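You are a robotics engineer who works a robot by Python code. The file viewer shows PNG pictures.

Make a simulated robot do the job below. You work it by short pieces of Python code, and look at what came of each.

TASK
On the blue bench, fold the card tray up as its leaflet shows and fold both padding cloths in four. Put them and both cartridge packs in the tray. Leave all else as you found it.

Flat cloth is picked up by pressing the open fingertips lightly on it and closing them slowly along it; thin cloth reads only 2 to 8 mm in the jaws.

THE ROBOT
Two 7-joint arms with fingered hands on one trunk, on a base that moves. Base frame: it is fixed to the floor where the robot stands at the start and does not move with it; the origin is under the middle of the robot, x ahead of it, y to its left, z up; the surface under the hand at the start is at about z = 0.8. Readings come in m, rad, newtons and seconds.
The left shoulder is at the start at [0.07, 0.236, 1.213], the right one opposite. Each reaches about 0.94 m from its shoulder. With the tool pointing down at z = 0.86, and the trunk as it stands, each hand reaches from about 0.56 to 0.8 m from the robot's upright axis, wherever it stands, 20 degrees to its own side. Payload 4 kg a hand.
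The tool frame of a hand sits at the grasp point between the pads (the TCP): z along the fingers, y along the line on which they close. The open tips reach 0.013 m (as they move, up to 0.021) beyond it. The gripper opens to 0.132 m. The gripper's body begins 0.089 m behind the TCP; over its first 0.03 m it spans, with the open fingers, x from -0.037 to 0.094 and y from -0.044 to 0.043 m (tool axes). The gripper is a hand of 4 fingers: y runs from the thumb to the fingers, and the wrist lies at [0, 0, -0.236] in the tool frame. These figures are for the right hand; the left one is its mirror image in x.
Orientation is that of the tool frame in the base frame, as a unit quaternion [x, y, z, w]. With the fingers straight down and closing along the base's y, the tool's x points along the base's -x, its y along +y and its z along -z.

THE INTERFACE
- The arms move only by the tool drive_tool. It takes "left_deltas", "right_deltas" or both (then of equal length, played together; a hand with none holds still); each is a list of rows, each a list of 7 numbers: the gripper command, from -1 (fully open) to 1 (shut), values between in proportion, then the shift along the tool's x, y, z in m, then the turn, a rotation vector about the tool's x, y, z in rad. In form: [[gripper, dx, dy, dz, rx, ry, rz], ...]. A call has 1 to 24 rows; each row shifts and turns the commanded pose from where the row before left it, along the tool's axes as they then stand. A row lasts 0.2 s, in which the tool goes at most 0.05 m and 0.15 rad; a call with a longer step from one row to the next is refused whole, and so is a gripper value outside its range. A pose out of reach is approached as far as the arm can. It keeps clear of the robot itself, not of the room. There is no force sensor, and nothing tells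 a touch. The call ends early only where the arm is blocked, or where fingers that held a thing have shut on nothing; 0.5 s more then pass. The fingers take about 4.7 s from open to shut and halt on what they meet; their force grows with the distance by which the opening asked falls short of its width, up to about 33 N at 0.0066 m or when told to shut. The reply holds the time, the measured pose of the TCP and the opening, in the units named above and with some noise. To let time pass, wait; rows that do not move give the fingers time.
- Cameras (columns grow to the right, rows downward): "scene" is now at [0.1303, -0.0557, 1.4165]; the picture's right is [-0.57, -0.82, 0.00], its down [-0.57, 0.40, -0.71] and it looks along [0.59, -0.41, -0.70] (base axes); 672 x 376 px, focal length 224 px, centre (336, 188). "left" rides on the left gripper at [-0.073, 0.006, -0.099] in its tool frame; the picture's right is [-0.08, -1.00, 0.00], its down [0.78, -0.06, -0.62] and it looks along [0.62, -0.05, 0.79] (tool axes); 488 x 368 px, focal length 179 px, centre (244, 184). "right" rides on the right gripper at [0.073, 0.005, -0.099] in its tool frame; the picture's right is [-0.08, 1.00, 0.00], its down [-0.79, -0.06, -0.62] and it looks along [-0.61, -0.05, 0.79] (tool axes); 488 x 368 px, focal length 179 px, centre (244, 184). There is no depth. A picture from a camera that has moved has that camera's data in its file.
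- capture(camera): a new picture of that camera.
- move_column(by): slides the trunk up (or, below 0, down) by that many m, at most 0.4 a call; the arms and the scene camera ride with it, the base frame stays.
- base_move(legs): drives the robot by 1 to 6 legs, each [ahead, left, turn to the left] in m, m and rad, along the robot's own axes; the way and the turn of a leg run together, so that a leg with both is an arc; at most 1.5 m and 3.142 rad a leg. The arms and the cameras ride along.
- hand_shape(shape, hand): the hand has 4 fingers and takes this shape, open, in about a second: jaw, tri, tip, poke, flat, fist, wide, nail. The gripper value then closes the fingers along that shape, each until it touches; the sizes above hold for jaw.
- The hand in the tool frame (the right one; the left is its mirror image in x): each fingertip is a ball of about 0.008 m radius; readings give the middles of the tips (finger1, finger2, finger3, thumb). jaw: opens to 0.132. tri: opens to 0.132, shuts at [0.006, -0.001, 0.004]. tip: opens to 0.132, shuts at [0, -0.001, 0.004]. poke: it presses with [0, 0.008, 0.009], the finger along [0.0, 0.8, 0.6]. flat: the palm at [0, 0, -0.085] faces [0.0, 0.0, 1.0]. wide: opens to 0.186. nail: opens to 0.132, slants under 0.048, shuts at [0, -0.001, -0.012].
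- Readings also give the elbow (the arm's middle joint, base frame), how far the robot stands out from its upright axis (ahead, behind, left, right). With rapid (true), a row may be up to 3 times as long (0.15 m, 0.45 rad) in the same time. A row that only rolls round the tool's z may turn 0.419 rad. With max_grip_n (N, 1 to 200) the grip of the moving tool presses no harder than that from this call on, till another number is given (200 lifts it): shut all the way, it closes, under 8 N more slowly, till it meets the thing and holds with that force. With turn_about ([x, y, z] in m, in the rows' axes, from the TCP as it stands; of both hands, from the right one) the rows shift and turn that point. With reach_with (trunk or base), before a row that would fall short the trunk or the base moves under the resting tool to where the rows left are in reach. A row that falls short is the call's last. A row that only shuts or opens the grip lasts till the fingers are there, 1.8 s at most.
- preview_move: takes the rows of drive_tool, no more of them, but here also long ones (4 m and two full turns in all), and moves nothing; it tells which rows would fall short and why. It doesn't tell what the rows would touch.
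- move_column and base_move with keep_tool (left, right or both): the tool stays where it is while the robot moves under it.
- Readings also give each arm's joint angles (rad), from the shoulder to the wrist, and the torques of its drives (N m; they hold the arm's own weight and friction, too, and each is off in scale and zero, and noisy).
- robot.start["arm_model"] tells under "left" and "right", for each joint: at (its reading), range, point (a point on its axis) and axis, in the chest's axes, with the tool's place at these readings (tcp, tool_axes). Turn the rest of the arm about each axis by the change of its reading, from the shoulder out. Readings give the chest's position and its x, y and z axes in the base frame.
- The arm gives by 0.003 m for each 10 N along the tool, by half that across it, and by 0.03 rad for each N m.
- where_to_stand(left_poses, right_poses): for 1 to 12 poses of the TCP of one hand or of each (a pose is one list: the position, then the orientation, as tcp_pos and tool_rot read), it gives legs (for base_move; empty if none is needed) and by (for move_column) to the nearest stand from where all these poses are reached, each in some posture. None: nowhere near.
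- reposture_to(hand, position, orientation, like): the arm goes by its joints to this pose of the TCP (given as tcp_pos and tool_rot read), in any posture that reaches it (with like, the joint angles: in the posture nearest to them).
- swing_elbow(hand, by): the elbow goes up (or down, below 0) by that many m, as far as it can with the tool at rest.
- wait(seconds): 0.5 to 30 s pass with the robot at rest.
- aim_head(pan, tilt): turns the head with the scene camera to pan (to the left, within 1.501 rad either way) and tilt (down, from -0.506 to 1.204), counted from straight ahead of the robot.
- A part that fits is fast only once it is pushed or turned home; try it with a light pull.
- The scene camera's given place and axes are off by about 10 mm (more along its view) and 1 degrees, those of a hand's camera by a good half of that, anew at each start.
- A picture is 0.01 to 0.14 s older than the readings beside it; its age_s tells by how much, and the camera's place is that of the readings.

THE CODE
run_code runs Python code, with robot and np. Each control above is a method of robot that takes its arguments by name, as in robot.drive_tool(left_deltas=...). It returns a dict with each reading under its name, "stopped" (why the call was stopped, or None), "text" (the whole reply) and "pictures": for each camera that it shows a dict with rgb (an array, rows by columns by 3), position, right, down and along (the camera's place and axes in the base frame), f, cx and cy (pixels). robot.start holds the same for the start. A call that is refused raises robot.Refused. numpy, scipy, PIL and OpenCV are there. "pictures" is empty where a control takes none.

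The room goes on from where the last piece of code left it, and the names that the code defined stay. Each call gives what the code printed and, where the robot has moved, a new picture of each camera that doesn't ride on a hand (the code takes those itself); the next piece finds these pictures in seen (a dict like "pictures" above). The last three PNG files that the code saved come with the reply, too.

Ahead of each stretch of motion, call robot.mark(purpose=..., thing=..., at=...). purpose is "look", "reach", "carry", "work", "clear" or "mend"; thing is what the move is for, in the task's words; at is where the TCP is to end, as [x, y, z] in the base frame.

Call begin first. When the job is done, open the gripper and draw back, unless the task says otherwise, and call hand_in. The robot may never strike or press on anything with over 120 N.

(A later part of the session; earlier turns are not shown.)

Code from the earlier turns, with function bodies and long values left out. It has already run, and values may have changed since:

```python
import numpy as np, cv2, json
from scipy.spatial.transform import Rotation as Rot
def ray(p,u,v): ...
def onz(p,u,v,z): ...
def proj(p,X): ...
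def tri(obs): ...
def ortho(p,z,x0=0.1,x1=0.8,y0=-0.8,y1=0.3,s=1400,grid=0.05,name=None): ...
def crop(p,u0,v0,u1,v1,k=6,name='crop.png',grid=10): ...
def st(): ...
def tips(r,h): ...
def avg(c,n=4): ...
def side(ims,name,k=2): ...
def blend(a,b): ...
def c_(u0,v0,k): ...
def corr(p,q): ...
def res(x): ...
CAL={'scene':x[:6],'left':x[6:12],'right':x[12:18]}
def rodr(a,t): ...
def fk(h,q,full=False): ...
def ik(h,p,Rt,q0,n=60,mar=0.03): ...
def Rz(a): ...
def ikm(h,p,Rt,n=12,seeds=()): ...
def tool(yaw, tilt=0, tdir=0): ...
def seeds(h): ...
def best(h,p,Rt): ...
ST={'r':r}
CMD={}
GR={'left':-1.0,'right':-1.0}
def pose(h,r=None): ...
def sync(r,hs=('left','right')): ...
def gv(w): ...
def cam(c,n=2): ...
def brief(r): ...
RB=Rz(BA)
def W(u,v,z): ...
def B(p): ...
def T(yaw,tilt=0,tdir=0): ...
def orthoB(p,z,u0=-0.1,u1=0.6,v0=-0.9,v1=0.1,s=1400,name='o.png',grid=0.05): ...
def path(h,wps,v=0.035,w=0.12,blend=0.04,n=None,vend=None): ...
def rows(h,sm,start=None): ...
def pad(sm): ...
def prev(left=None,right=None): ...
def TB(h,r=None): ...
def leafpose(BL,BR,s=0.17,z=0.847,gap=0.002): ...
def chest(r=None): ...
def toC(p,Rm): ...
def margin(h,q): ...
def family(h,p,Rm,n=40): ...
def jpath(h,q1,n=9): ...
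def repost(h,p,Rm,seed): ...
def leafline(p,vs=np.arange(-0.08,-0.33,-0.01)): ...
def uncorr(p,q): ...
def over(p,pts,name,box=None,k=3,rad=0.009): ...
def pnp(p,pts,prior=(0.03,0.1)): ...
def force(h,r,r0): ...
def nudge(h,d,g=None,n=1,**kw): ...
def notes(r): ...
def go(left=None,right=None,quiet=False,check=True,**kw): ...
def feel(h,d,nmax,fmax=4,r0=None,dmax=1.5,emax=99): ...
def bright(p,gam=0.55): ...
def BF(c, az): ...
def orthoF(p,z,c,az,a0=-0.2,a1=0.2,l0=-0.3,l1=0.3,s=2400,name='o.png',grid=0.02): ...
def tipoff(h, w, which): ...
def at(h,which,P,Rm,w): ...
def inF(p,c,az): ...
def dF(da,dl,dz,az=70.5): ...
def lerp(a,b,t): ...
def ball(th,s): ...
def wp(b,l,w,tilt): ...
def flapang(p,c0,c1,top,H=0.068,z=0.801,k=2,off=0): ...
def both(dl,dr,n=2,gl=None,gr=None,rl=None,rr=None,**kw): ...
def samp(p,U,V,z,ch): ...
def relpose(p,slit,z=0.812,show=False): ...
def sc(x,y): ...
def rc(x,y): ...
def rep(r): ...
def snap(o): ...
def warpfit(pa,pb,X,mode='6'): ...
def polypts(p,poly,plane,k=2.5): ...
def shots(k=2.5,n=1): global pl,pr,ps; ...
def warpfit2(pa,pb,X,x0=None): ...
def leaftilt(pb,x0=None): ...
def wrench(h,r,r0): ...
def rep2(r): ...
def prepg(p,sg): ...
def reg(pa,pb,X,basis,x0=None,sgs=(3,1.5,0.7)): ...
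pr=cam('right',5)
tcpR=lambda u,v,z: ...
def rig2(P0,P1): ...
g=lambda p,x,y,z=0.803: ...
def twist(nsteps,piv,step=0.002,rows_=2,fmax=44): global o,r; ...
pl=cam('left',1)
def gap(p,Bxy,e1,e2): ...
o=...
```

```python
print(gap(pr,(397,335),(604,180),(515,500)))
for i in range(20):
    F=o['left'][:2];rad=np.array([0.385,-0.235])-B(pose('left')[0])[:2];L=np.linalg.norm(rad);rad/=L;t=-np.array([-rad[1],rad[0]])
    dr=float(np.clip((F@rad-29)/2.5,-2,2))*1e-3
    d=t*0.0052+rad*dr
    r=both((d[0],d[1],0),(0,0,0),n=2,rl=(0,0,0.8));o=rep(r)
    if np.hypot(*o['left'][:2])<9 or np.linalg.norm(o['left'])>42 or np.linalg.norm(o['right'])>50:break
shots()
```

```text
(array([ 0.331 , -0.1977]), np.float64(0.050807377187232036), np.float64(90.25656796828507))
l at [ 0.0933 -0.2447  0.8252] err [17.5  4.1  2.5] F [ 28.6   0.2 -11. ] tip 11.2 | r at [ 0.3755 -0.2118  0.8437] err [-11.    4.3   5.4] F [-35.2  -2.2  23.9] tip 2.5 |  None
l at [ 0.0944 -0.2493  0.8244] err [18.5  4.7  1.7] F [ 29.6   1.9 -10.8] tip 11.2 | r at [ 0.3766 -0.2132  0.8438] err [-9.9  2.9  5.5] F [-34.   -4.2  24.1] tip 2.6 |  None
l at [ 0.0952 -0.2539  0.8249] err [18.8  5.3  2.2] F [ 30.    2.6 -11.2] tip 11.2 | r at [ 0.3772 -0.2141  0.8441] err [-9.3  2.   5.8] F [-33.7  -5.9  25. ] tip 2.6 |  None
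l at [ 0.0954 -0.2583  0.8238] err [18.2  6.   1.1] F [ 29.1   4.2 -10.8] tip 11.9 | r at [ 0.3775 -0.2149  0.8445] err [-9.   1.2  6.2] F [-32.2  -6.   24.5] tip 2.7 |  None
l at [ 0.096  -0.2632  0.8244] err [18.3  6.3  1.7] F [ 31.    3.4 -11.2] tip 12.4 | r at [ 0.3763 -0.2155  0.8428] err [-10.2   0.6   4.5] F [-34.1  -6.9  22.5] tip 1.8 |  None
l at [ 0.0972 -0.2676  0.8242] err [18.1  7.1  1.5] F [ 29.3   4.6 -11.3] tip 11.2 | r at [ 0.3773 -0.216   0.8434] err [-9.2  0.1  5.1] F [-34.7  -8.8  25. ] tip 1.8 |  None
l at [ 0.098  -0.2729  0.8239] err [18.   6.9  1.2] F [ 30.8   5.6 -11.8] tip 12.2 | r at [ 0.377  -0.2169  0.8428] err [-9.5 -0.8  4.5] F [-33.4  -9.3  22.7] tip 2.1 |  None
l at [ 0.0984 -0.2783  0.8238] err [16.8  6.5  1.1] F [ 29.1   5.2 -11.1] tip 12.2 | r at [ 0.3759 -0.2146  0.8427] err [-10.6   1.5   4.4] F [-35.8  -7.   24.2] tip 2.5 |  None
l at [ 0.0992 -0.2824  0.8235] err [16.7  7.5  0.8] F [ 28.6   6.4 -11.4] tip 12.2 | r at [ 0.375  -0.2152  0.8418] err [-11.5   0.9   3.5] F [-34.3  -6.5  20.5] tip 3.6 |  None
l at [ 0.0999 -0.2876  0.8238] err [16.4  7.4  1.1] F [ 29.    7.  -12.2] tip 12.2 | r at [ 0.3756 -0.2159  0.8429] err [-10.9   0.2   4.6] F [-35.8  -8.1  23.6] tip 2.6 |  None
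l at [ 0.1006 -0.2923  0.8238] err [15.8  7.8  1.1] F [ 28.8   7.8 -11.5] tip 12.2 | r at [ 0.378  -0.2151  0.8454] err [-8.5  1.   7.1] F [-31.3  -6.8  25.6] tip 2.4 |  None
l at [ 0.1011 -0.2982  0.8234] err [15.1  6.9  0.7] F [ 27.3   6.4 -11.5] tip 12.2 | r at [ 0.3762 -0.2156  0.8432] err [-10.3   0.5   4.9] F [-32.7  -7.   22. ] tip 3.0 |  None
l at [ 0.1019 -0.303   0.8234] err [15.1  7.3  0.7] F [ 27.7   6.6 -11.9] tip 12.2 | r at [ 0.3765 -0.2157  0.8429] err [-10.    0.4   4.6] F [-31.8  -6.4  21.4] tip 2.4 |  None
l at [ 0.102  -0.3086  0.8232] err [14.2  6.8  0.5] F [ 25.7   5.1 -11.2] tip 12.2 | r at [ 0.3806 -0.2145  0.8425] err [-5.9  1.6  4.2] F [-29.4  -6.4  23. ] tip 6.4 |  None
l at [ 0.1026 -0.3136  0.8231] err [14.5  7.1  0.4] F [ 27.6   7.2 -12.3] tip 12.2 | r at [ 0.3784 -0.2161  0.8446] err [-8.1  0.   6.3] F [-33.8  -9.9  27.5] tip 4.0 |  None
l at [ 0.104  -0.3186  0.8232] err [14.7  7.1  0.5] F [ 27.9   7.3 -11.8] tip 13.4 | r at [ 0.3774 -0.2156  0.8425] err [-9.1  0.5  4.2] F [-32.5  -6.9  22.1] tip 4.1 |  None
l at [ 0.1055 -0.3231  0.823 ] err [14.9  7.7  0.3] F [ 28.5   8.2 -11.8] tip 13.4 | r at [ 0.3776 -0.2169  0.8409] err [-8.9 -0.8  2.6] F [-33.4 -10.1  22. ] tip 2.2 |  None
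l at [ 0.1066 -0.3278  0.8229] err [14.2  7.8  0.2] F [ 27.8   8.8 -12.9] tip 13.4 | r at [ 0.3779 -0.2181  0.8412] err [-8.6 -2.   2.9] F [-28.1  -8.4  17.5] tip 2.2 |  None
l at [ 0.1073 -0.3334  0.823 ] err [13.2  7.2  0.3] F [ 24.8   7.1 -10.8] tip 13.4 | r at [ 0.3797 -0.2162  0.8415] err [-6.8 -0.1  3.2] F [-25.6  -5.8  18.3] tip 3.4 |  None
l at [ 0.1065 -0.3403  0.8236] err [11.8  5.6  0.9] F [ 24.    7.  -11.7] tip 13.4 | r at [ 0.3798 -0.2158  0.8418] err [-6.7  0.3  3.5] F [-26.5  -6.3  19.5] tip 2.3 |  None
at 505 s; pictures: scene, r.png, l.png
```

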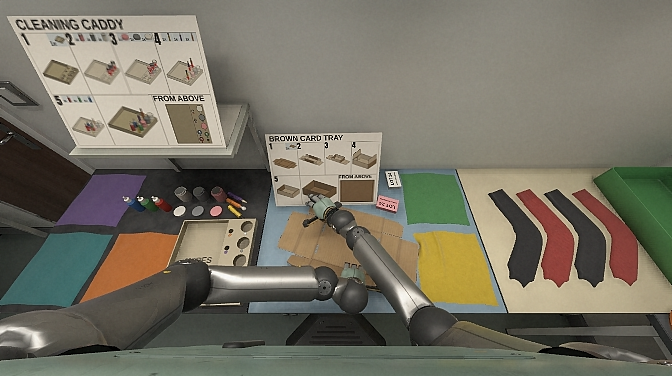

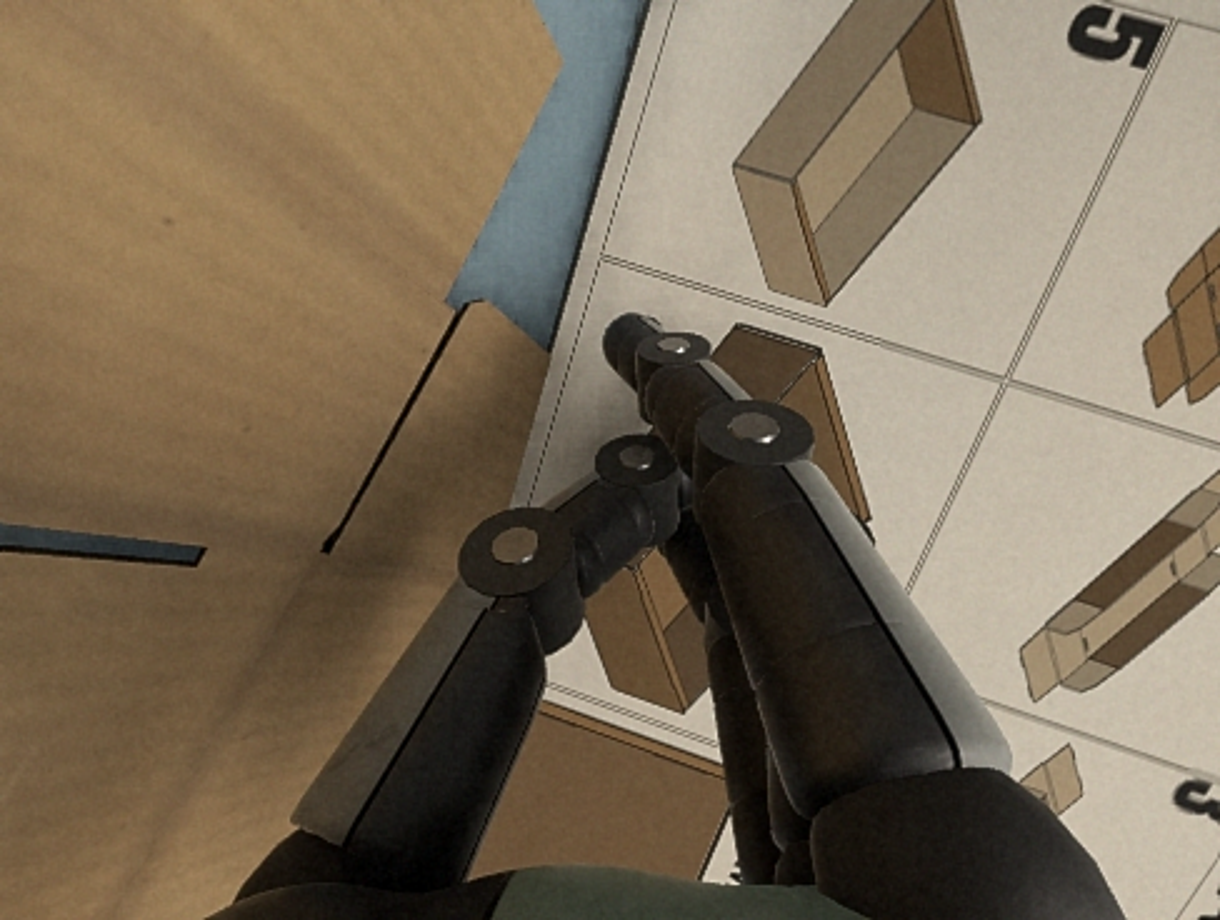

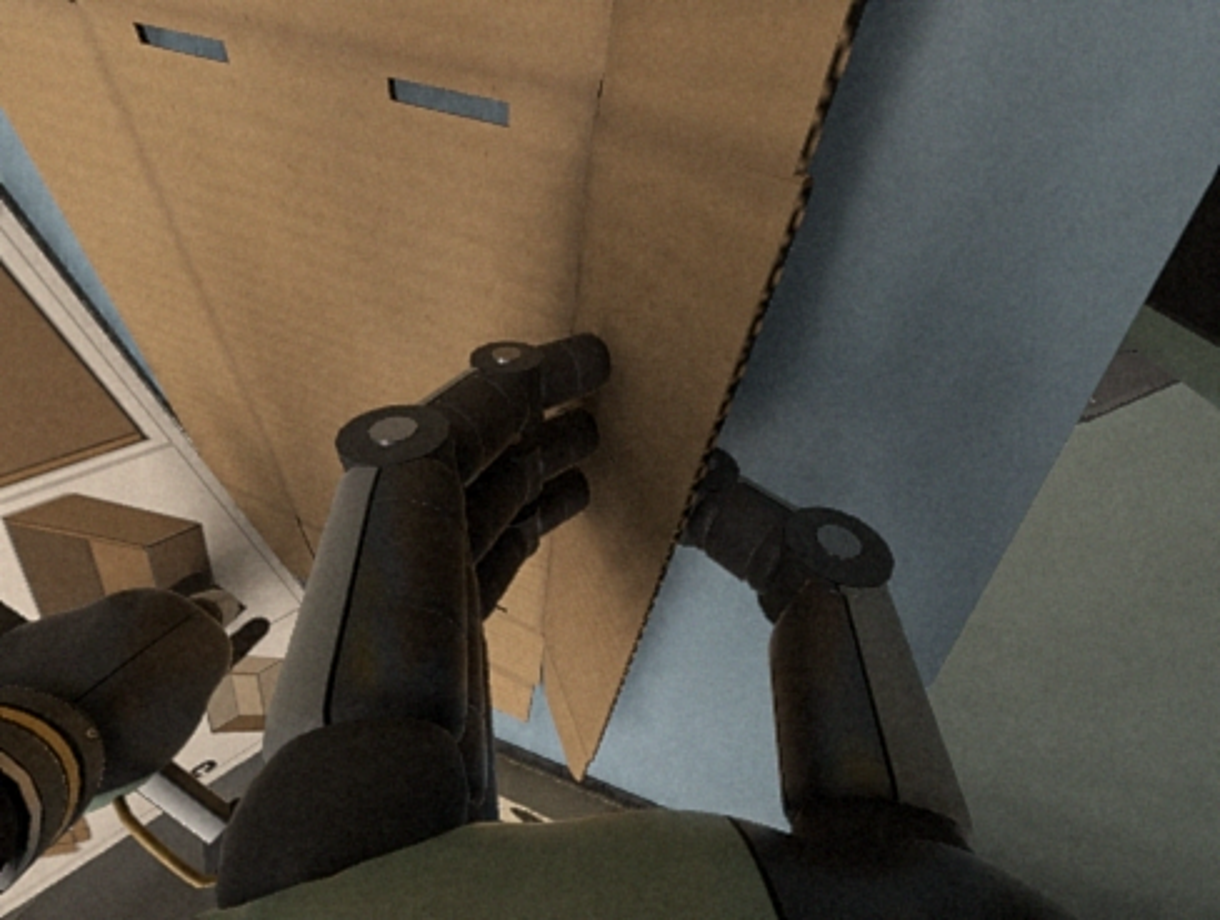

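```python
Bp,gp,azl=gap(pr,(327,549),(551,351),(645,0));s2=g(pr,468,303)[:2];azb=np.degrees(np.arctan2(*(s2-Bp)[::-1]))
print(Bp,gp,azl,azb,'depth C',0.068*np.cos(np.radians(azl-azb))-gp)
print('A from left',g(pl,160,392,0.807),'slit',g(pl,298,520,0.807),'corner?')
ps=corr(seen['scene'],CAL['scene']);orthoB(ps,0.805,0.0,0.55,-0.7,0.1,1500,'o1.png');
```

```text
[ 0.3318 -0.2573] -0.055727512107964235 -89.71957289643508 71.01618686720346 depth C -0.008464967308888273
A from left [ 0.3935 -0.3285  0.807 ] slit [ 0.3417 -0.2446  0.807 ] corner?
at 505 s; pictures: o1.png
```

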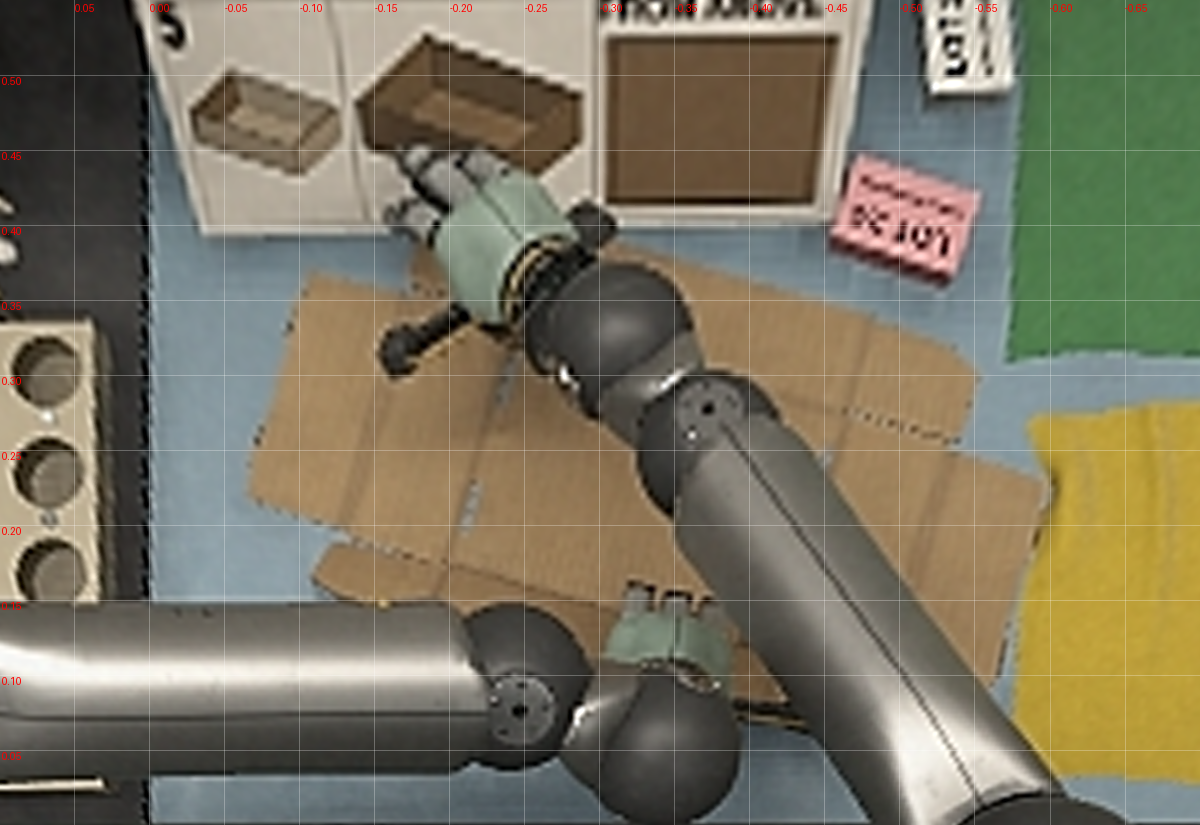

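```python
pl_,Rl_=CMD['left'];rz=lambda a:Rot.from_euler('z',a,degrees=True).as_matrix()
z0=B(pl_)[2]
r=go(left=path('left',[(W(0.088,-0.315,z0),rz(-7)@Rl_,1.0),(W(0.086,-0.283,z0),rz(-14)@Rl_,1.0)],n=6),right=path('right',[(CMD['right'][0]+RB@np.array([0.003,0,-0.001]),CMD['right'][1],-1.0)],n=6),quiet=True);o=rep(r)
for i in range(8):
    r=both((-0.0042,0.0072,0),(0,0,0),n=2,rl=(0,0,-1.2));o=rep(r)
    if np.hypot(*o['left'][:2])<9 or np.linalg.norm(o['left'])>38 or np.linalg.norm(o['right'])>50:break
shots()
```

```text
l at [ 0.0852 -0.2857  0.8267] err [-0.8 -2.7  4. ] F [ 7.  -7.6 -2.3] tip 11.2 | r at [ 0.3742 -0.2036  0.8454] err [-15.3  12.5   8.1] F [-35.3  11.   22.1] tip 1.9 |  None
l at [ 0.0845 -0.2774  0.826 ] err [ 2.7 -1.6  3.3] F [11.8 -6.6 -4.4] tip 11.2 | r at [ 0.3744 -0.2049  0.8452] err [-15.1  11.2   7.9] F [-38.4   7.8  24.8] tip 1.1 |  None
l at [ 0.0835 -0.27    0.8257] err [ 5.9 -1.4  3. ] F [14.7 -6.3 -4.8] tip 11.2 | r at [ 0.376  -0.2043  0.8452] err [-13.5  11.8   7.9] F [-36.9   7.9  26.1] tip 4.5 |  None
l at [ 0.0814 -0.2622  0.8252] err [ 8.  -0.8  2.5] F [17.8 -6.2 -7.1] tip 11.4 | r at [ 0.3758 -0.2048  0.8443] err [-13.7  11.3   7. ] F [-40.1   5.6  27.4] tip 2.9 |  None
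l at [ 0.0797 -0.2547  0.8255] err [10.5 -0.5  2.8] F [20.5 -6.8 -8. ] tip 11.4 | r at [ 0.3754 -0.2045  0.8457] err [-14.1  11.6   8.4] F [-37.4   8.4  25.8] tip 2.8 |  None
l at [ 0.0775 -0.2476  0.8255] err [12.5 -0.6  2.8] F [24.6 -6.5 -8.3] tip 12.1 | r at [ 0.3732 -0.205   0.846 ] err [-16.3  11.1   8.7] F [-40.3   8.   25.7] tip 2.8 |  None
l at [ 0.0755 -0.2405  0.8258] err [14.7 -0.7  3.1] F [26.5 -7.3 -9.3] tip 12.1 | r at [ 0.3702 -0.205   0.8433] err [-19.3  11.1   6. ] F [-46.8   5.7  25.6] tip 1.1 |  None
at 515 s; pictures: scene, r.png, l.png
```

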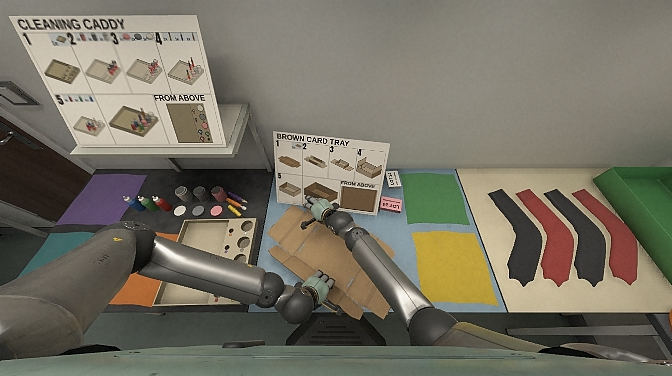

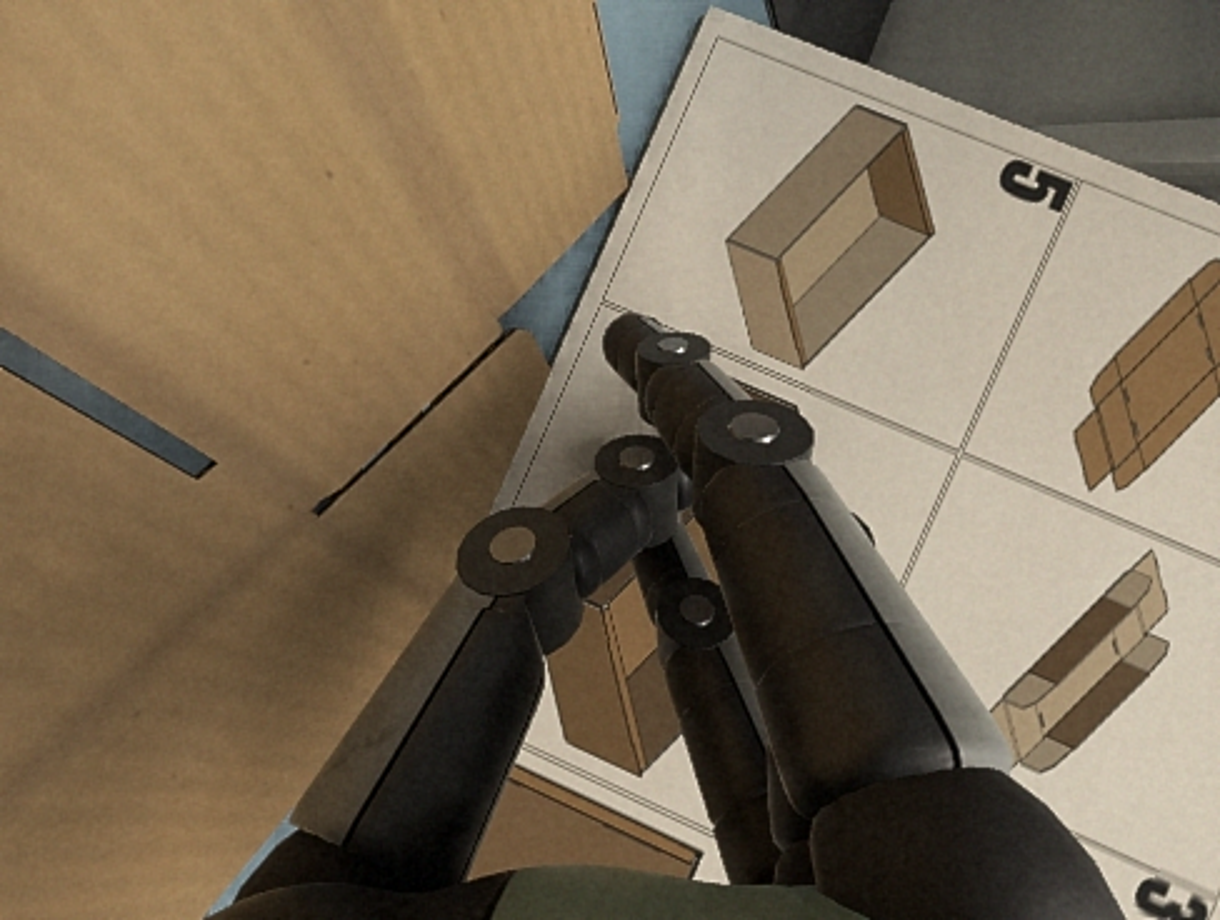

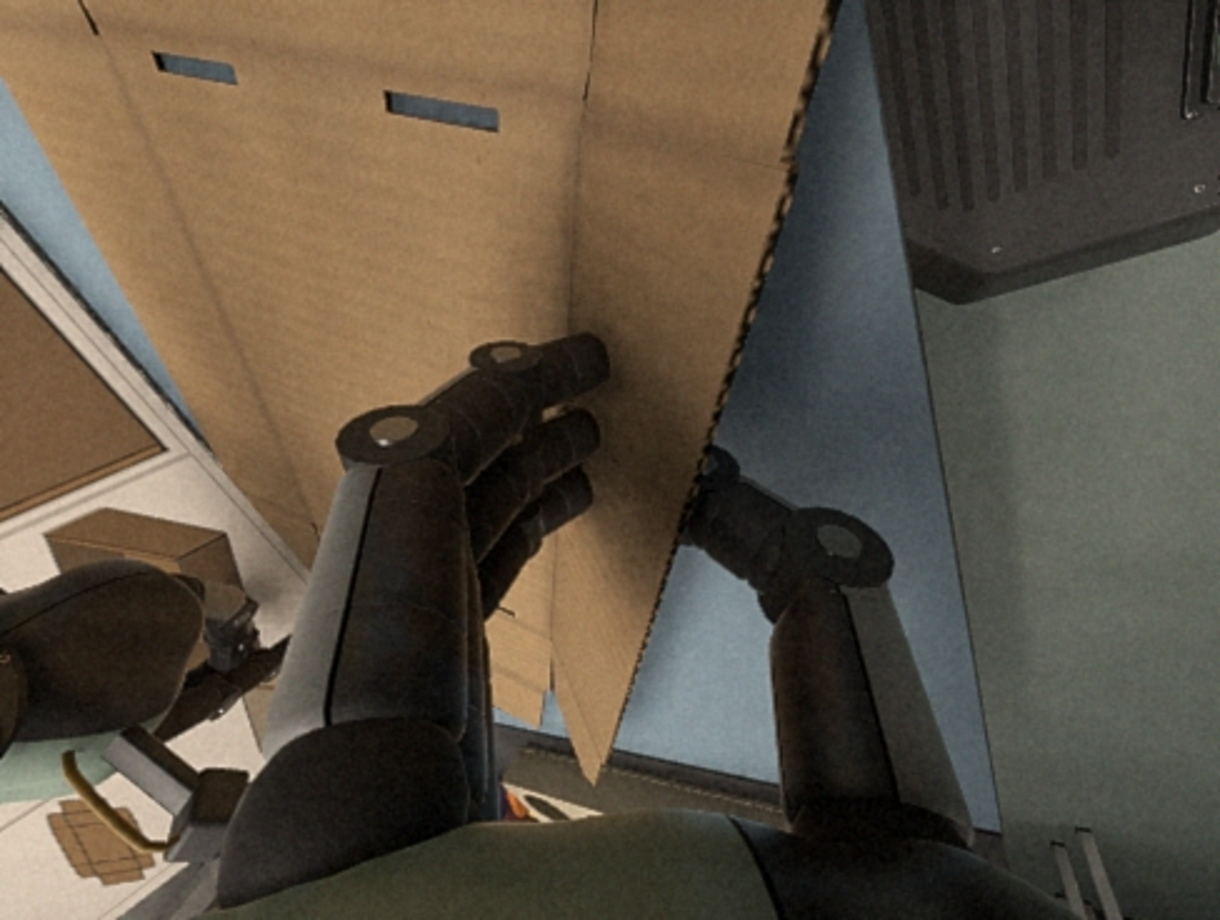

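```python
import inspect
p=corr(seen['scene'],CAL['scene'])
from PIL import Image
Image.fromarray(p['rgb']).resize((1680,940),Image.LANCZOS).save('s.png')
```

```text
at 515 s; pictures: s.png
```

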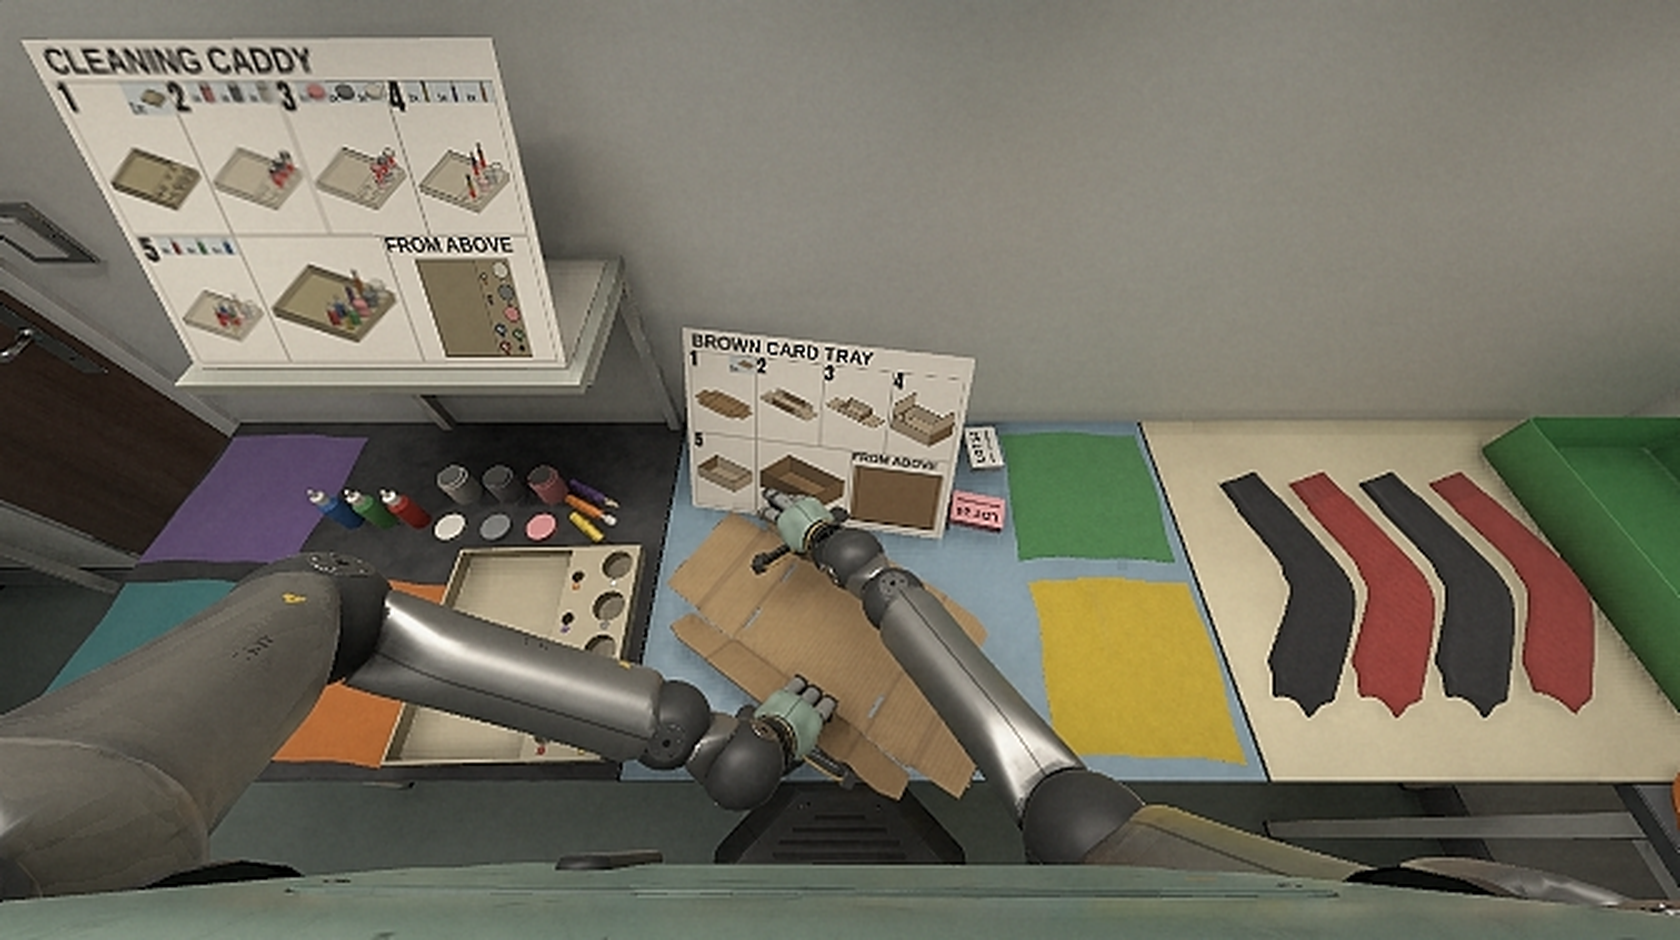

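```python
shots()
crop(seen['scene'],250,180,420,330,8) if False else None
im=Image.fromarray(seen['scene']['rgb']).crop((250,160,420,330)).resize((1360,1360),Image.LANCZOS);im.save('c.png')
print(B(CMD['left'][0]),B(CMD['right'][0]),GR)
```

```text
[ 0.0608 -0.2398  0.8227] [ 0.3895 -0.2161  0.8373] {'left': 1.0, 'right': -1.0}
at 517 s; pictures: r.png, l.png, c.png
```

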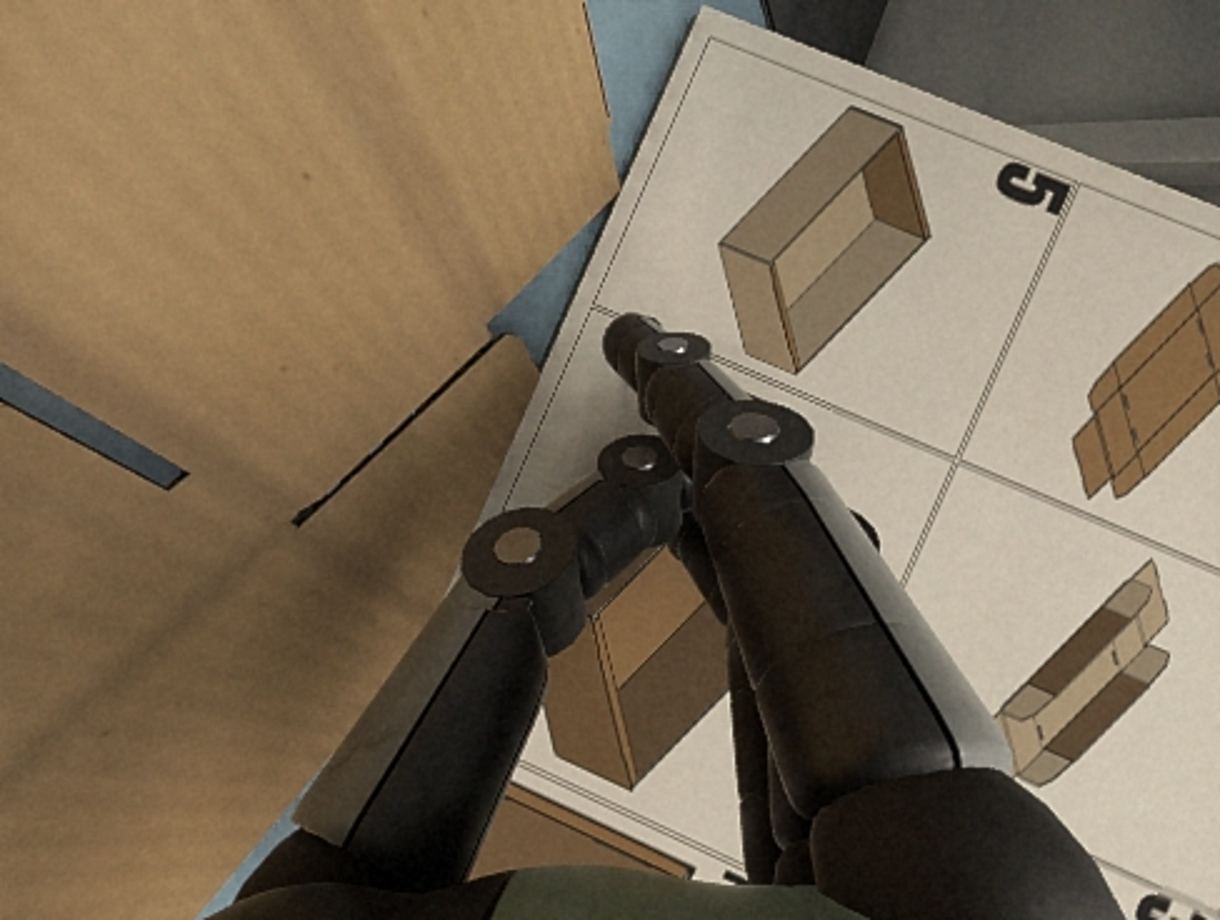

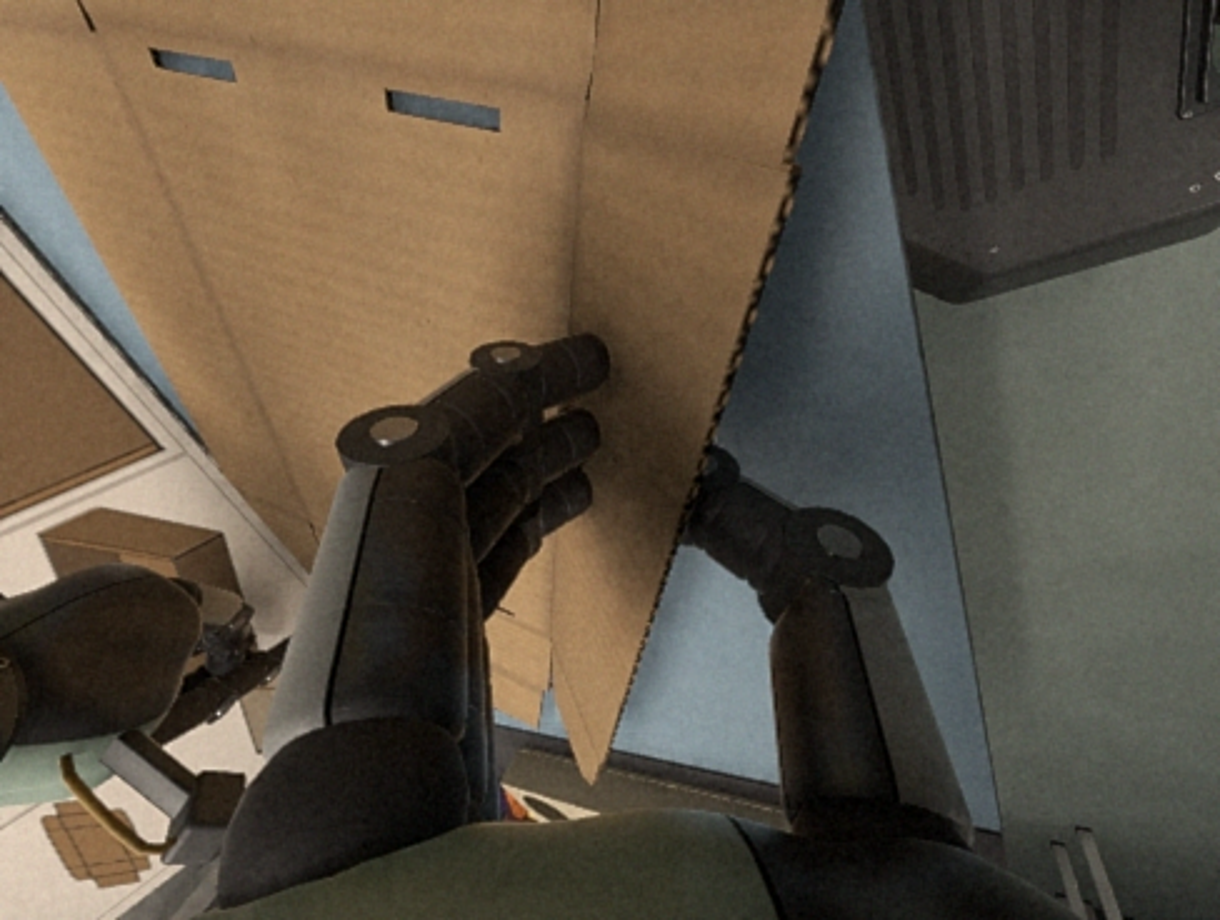

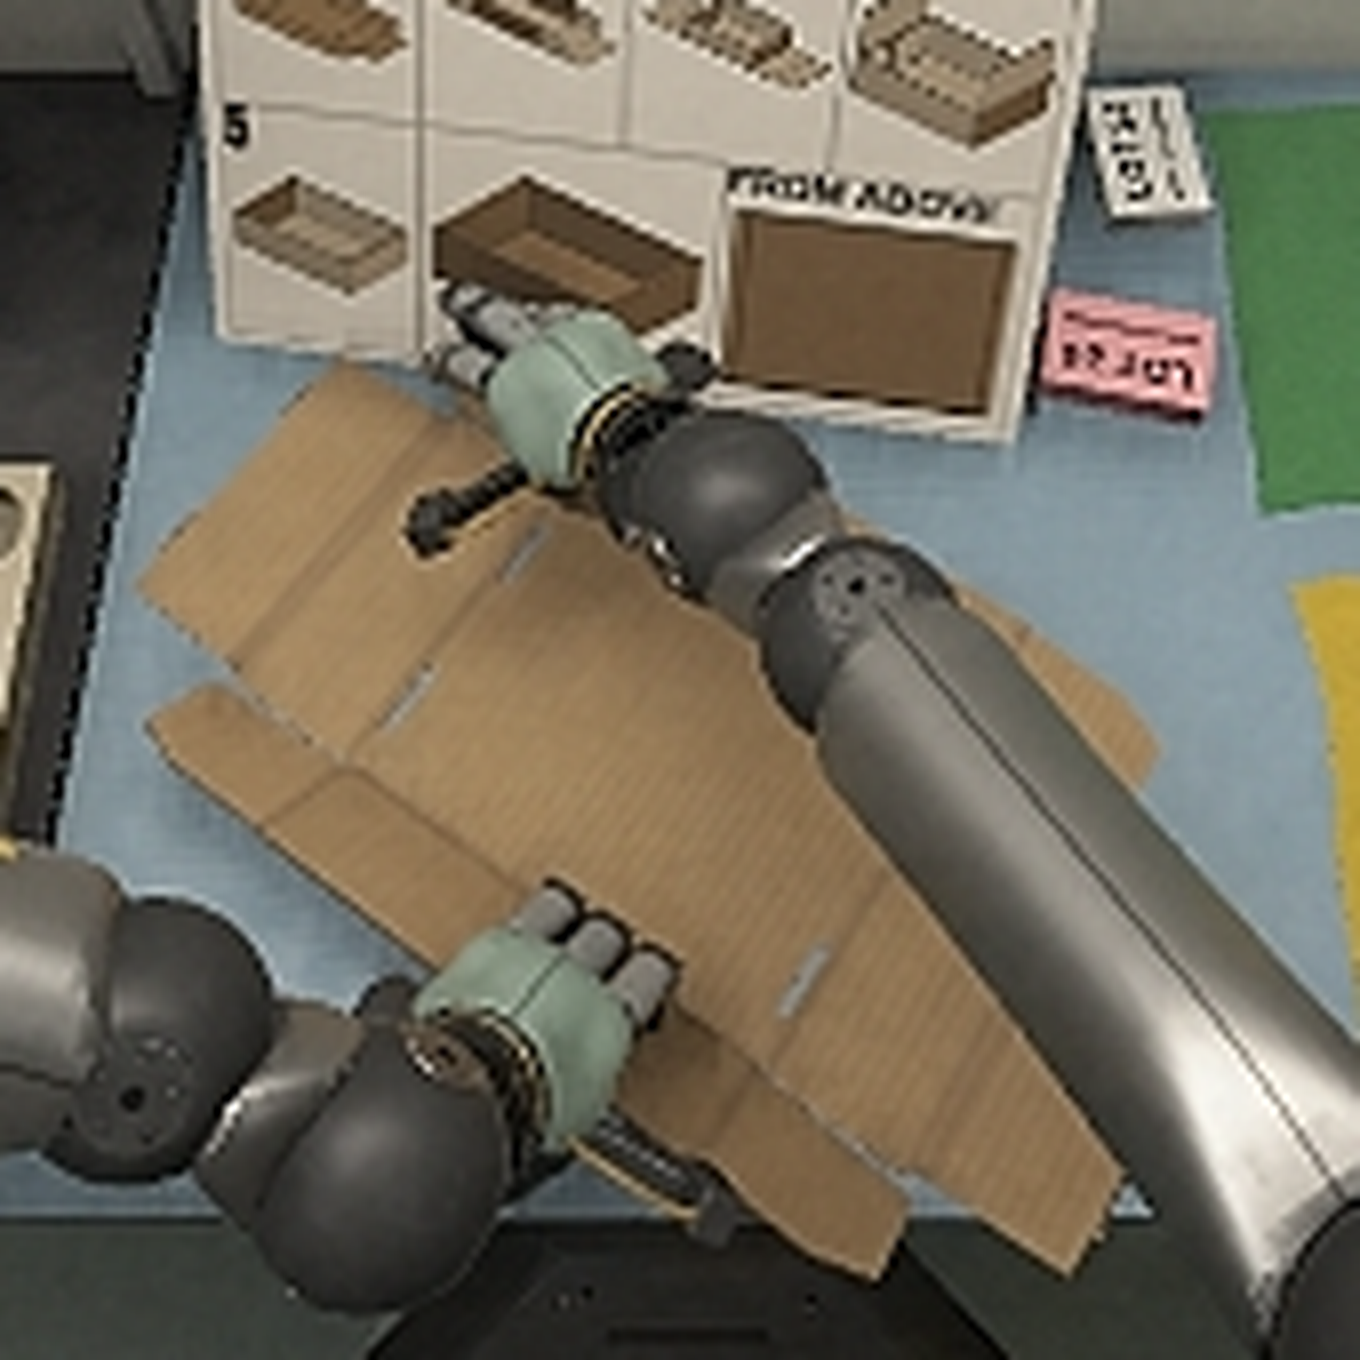

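```python
ps=corr(seen['scene'],CAL['scene'])
orthoB(ps,0.805,-0.05,0.6,-0.65,0.05,1500,'o.png')
orthoB(pl,0.807,0.0,0.5,-0.55,0.0,1800,'o2.png')
orthoB(pr,0.801,0.15,0.5,-0.4,0.0,2400,'o3.png')
print(g(pl,215,465,0.808), g(pl,0,90,0.808), g(pl,0,205,0.808), g(pl,305,580,0.81))
print(g(pr,540,372),g(pr,620,190),g(pr,700,5),g(pr,295,523),g(pr,270,830),g(pr,200,915))
```

```text
[ 0.3778 -0.283   0.808 ] [ 0.2653 -0.4331  0.808 ] [ 0.3429 -0.4278  0.808 ] [ 0.4042 -0.1813  0.81  ]
[ 0.3824 -0.1892  0.803 ] [ 0.3946 -0.1249  0.803 ] [ 0.4063 -0.0606  0.803 ] [ 0.3194 -0.2385  0.803 ] [ 0.329  -0.3363  0.803 ] [ 0.3157 -0.3545  0.803 ]
at 517 s; pictures: o.png, o2.png, o3.png
```

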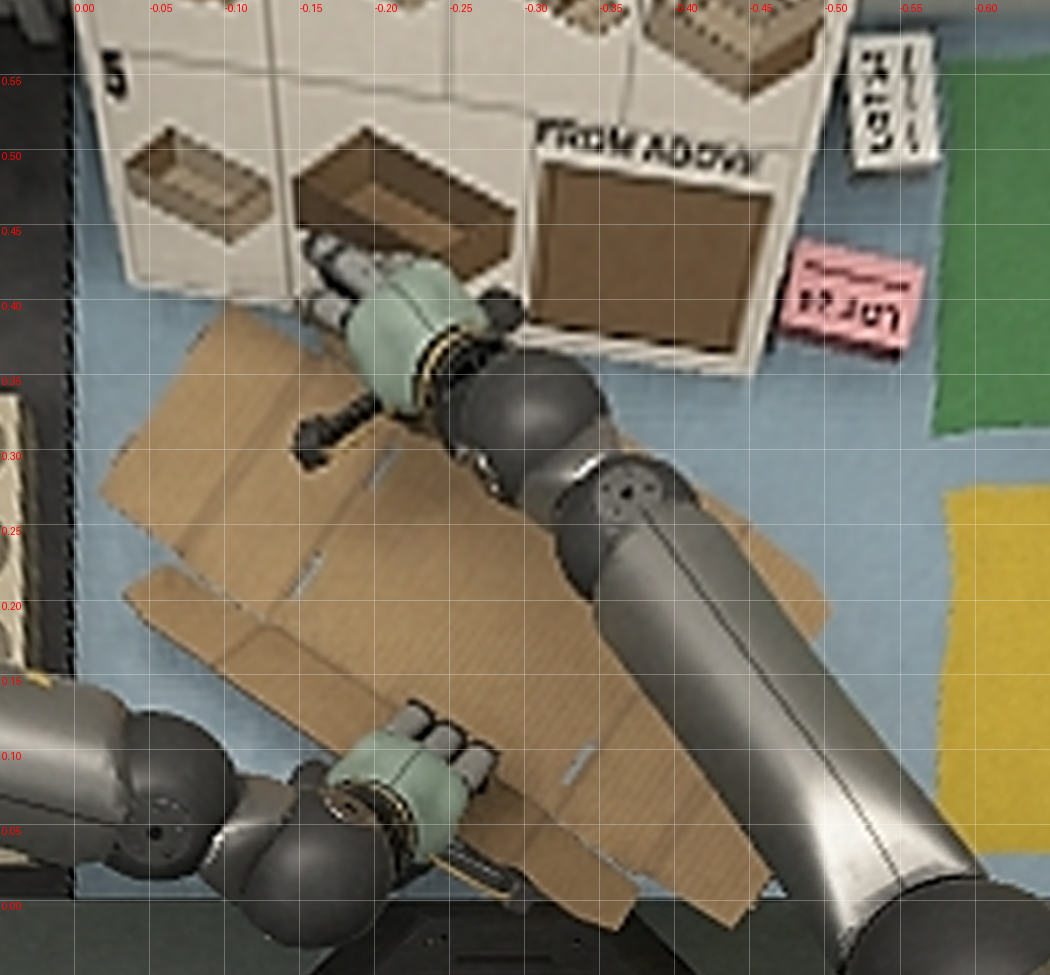

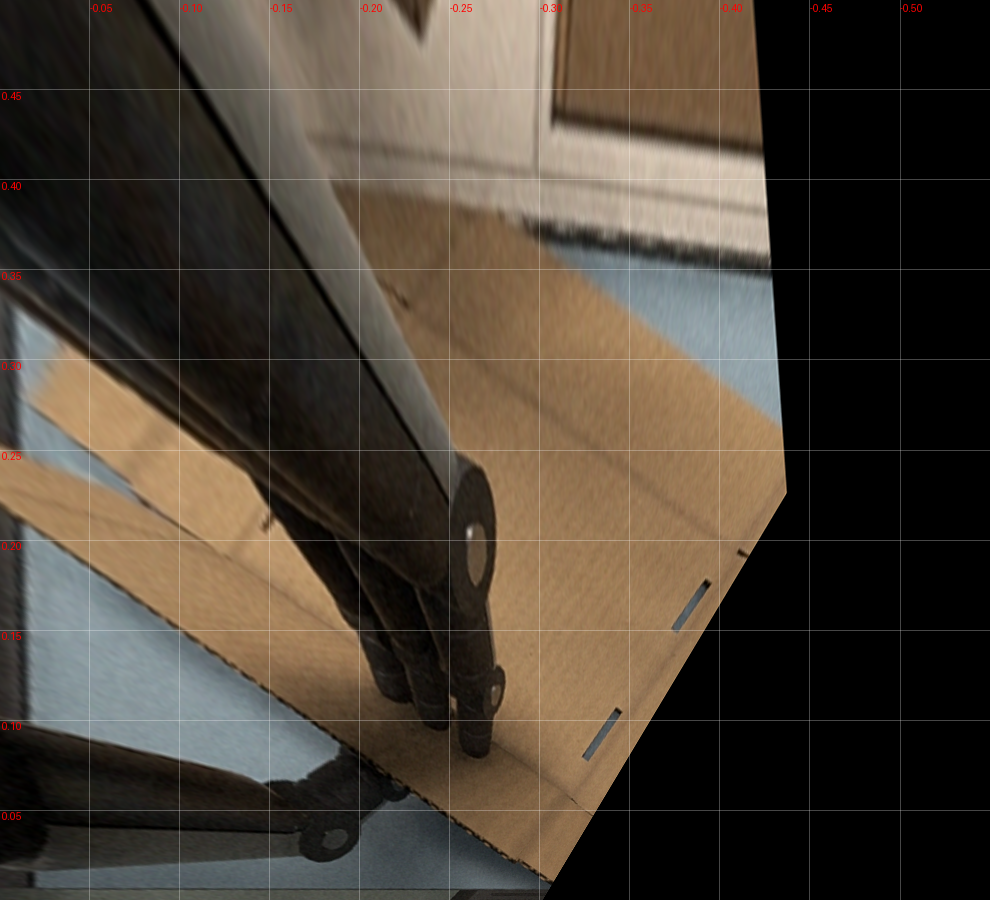

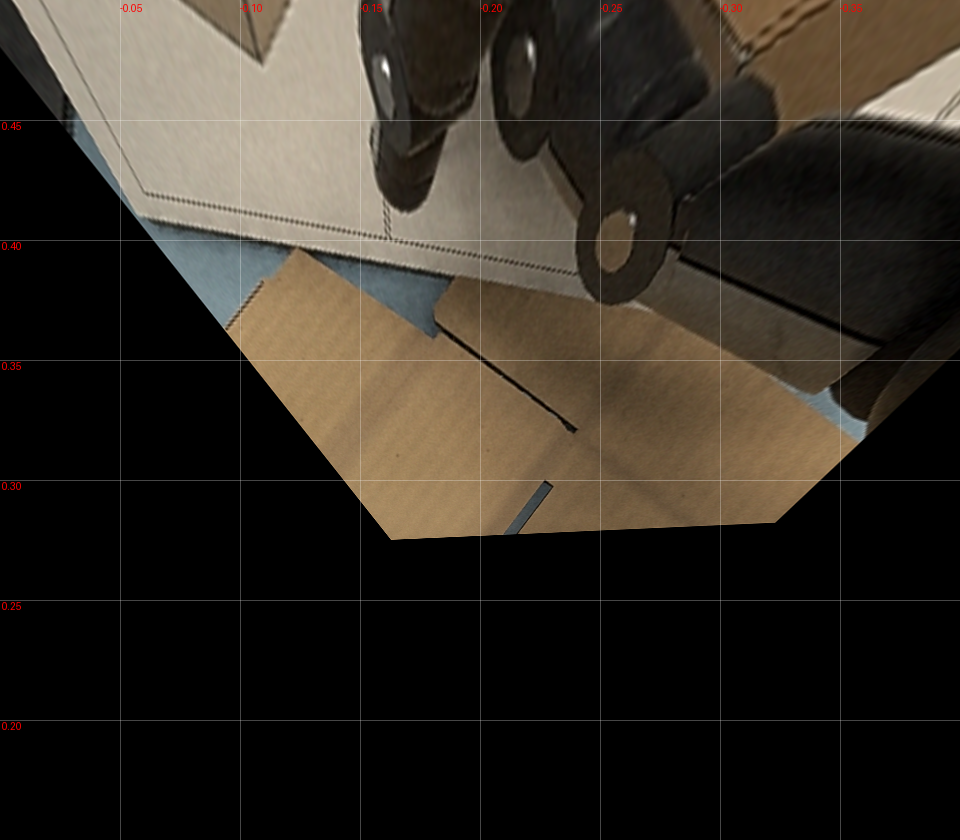

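```python
r=ST['r']
for h in ('left','right'):
    p,Rm=pose(h,r)
    ft=np.array(r[h+'_fingertips'])
    print(h,np.round(ft,4).tolist())
    print(np.round([B(p+Rm@f) for f in ft],4) if np.abs(ft).max()<0.3 else np.round([B(f) for f in ft],4))
o=rep(r)
print(r['text'])
```

```text
left [[-0.0232, 0.016, 0.0051], [0.0011, 0.0167, 0.0061], [0.0232, 0.0173, 0.0072], [-0.0001, -0.0033, -0.0009]]
[[ 0.0779 -0.2691  0.8268]
 [ 0.0913 -0.2487  0.8263]
 [ 0.1035 -0.2303  0.8257]
 [ 0.0726 -0.2389  0.8254]]
right [[0.0235, 0.0094, 0.0142], [-0.0003, 0.0327, 0.0138], [-0.0228, 0.0088, 0.014], [-0.0004, 0.0253, -0.0057]]
[[ 0.3697 -0.1761  0.8416]
 [ 0.3955 -0.1866  0.86  ]
 [ 0.397  -0.2135  0.8413]
 [ 0.3796 -0.1985  0.8665]]
l at [ 0.0755 -0.2405  0.8258] err [14.7 -0.7  3.1] F [26.5 -7.3 -9.3] tip 12.1 | r at [ 0.3702 -0.205   0.8433] err [-19.3  11.1   6. ] F [-46.8   5.7  25.6] tip 1.1 |  None
time: 515.2
left_tcp_pos: [0.266, -0.042, 0.8258]
left_tool_rot: [0.892, 0.412, 0.083, 0.169]
left_gripper_width: 0.0057
left_shape: jaw
left_fingertips: [[-0.0232, 0.016, 0.0051], [0.0011, 0.0167, 0.0061], [0.0232, 0.0173, 0.0072], [-0.0001, -0.0033, -0.0009]]
left_joint angles: [0.77, 0.541, -2.077, 1.916, -0.143, -1.077, 1.637]
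left_joint torques: [-9.69, 1.29, -7.92, 16.01, -4.34, 2.22, 0.0]
left_elbow: [0.3249, 0.2989, 1.2231]
right_tcp_pos: [0.5625, -0.0548, 0.8433]
right_tool_rot: [0.469, 0.771, 0.367, 0.224]
right_gripper_width: 0.1261
right_shape: flat
right_fingertips: [[0.0235, 0.0094, 0.0142], [-0.0003, 0.0327, 0.0138], [-0.0228, 0.0088, 0.014], [-0.0004, 0.0253, -0.0057]]
right_joint angles: [0.105, -0.054, -0.51, 1.185, -0.112, -0.419, -0.033]
right_joint torques: [25.83, 7.57, 14.88, 5.67, 9.11, 1.33, 0.33]
right_elbow: [0.0871, -0.2631, 1.116]
left joints allow a turn about the tool's z of: [5.411, -3.665]
right joints allow a turn about the tool's z of: [0.175, -5.061]
trunk travel left (down, up): [-0.938, 0.002]
robot x, y, heading: [-0.0069, -0.042, -0.163]
stands out: [0.61, 0.29, 0.47, 0.3]
chest position: [-0.0148, -0.0409, 1.4573]
chest axes: [[0.9866, -0.163, 0.0026], [0.163, 0.9866, -0.0006], [-0.0024, 0.001, 1.0]]
head pan, tilt: [-0.002, 0.998]
at 517 s; pictures: none, as the robot has not moved
```

```python
robot.mark(purpose='mend',thing='card tray blank caught in the leaflet foot',at=list(W(0.37,-0.37,0.842)))
Rr=T(25,50,25)
pL=B(CMD['left'][0])
sl_=path('left',[(W(pL[0]+0.009,pL[1],pL[2]+0.001),CMD['left'][1],1.0)],n=3)
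sr_=path('right',[(W(0.358,-0.208,0.845),CMD['right'][1],-1.0),(W(0.330,-0.36,0.846),Rr,-1.0),(W(0.352,-0.368,0.842),Rr,-1.0)],v=0.03,blend=0.015)
r=go(left=sl_,right=sr_,quiet=True,check=False);o=rep(r)
for i in range(5):
    r=both([0.0,0.003,0],[0.007,0.0,0],n=1);o=rep(r)
    if o['left'][0]>30 or o['right'][0]<-38:break
shots()
```

```text
l at [ 0.0685 -0.2466  0.8268] err [-1.3 -6.8  3.1] F [  7.2 -17.7  -4.8] tip 12.5 | r at [ 0.3367 -0.3494  0.8523] err [-15.3  18.6  10.3] F [-27.9  28.7  23.5] tip 2.7 |  None
t 520.7 stopped stopped in row 1 (right hand): the arm was blocked; the commanded pose is now the measured one
left [ 0.2642 -0.0529  0.8288] err mm [  3.3 -15.5   5.1] rot [-0.027 -0.005 -0.014] w 0.0075 q [ 0.76  0.54 -2.06  1.93 -0.17 -1.06  1.63] tau [4.43, 7.83, -0.29, 5.55, -0.68, -0.91, 0.08]
right [ 0.5143 -0.1906  0.8536] err mm [-10.7  23.2  11.6] rot [ 0.006 -0.038  0.055] w 0.1261 q [-0.12  0.15 -0.37  1.51 -0.15 -0.42  0.07] tau [9.86, 1.47, 3.92, 7.05, 1.56, 0.47, -0.03]
Traceback (most recent call last):
  File "code120", line 8, in <module>
    r=both([0.0,0.003,0],[0.007,0.0,0],n=1);o=rep(r)
  File "code48", line 8, in both
    return go(**o,quiet=True,**kw)
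  File "code30", line 16, in go
    brief(r);sync(r,list(sm));raise RuntimeError('cut short: %s %s'%(r['stopped'],notes(r)))
                              ^^^^^^^^^^^^^^^^^^^^^^^^^^^^^^^^^^^^^^^^^^^^^^^^^^^^^^^^^^^^^^
RuntimeError: cut short: stopped in row 1 (right hand): the arm was blocked; the commanded pose is now the measured one ["left joints allow a turn about the tool's z of: [5.411, -3.665]", "right joints allow a turn about the tool's z of: [1.047, -4.712]", 'stopped in row 1 (right hand): the arm was blocked; the commanded pose is now the measured one']
at 521 s; pictures: scene
```

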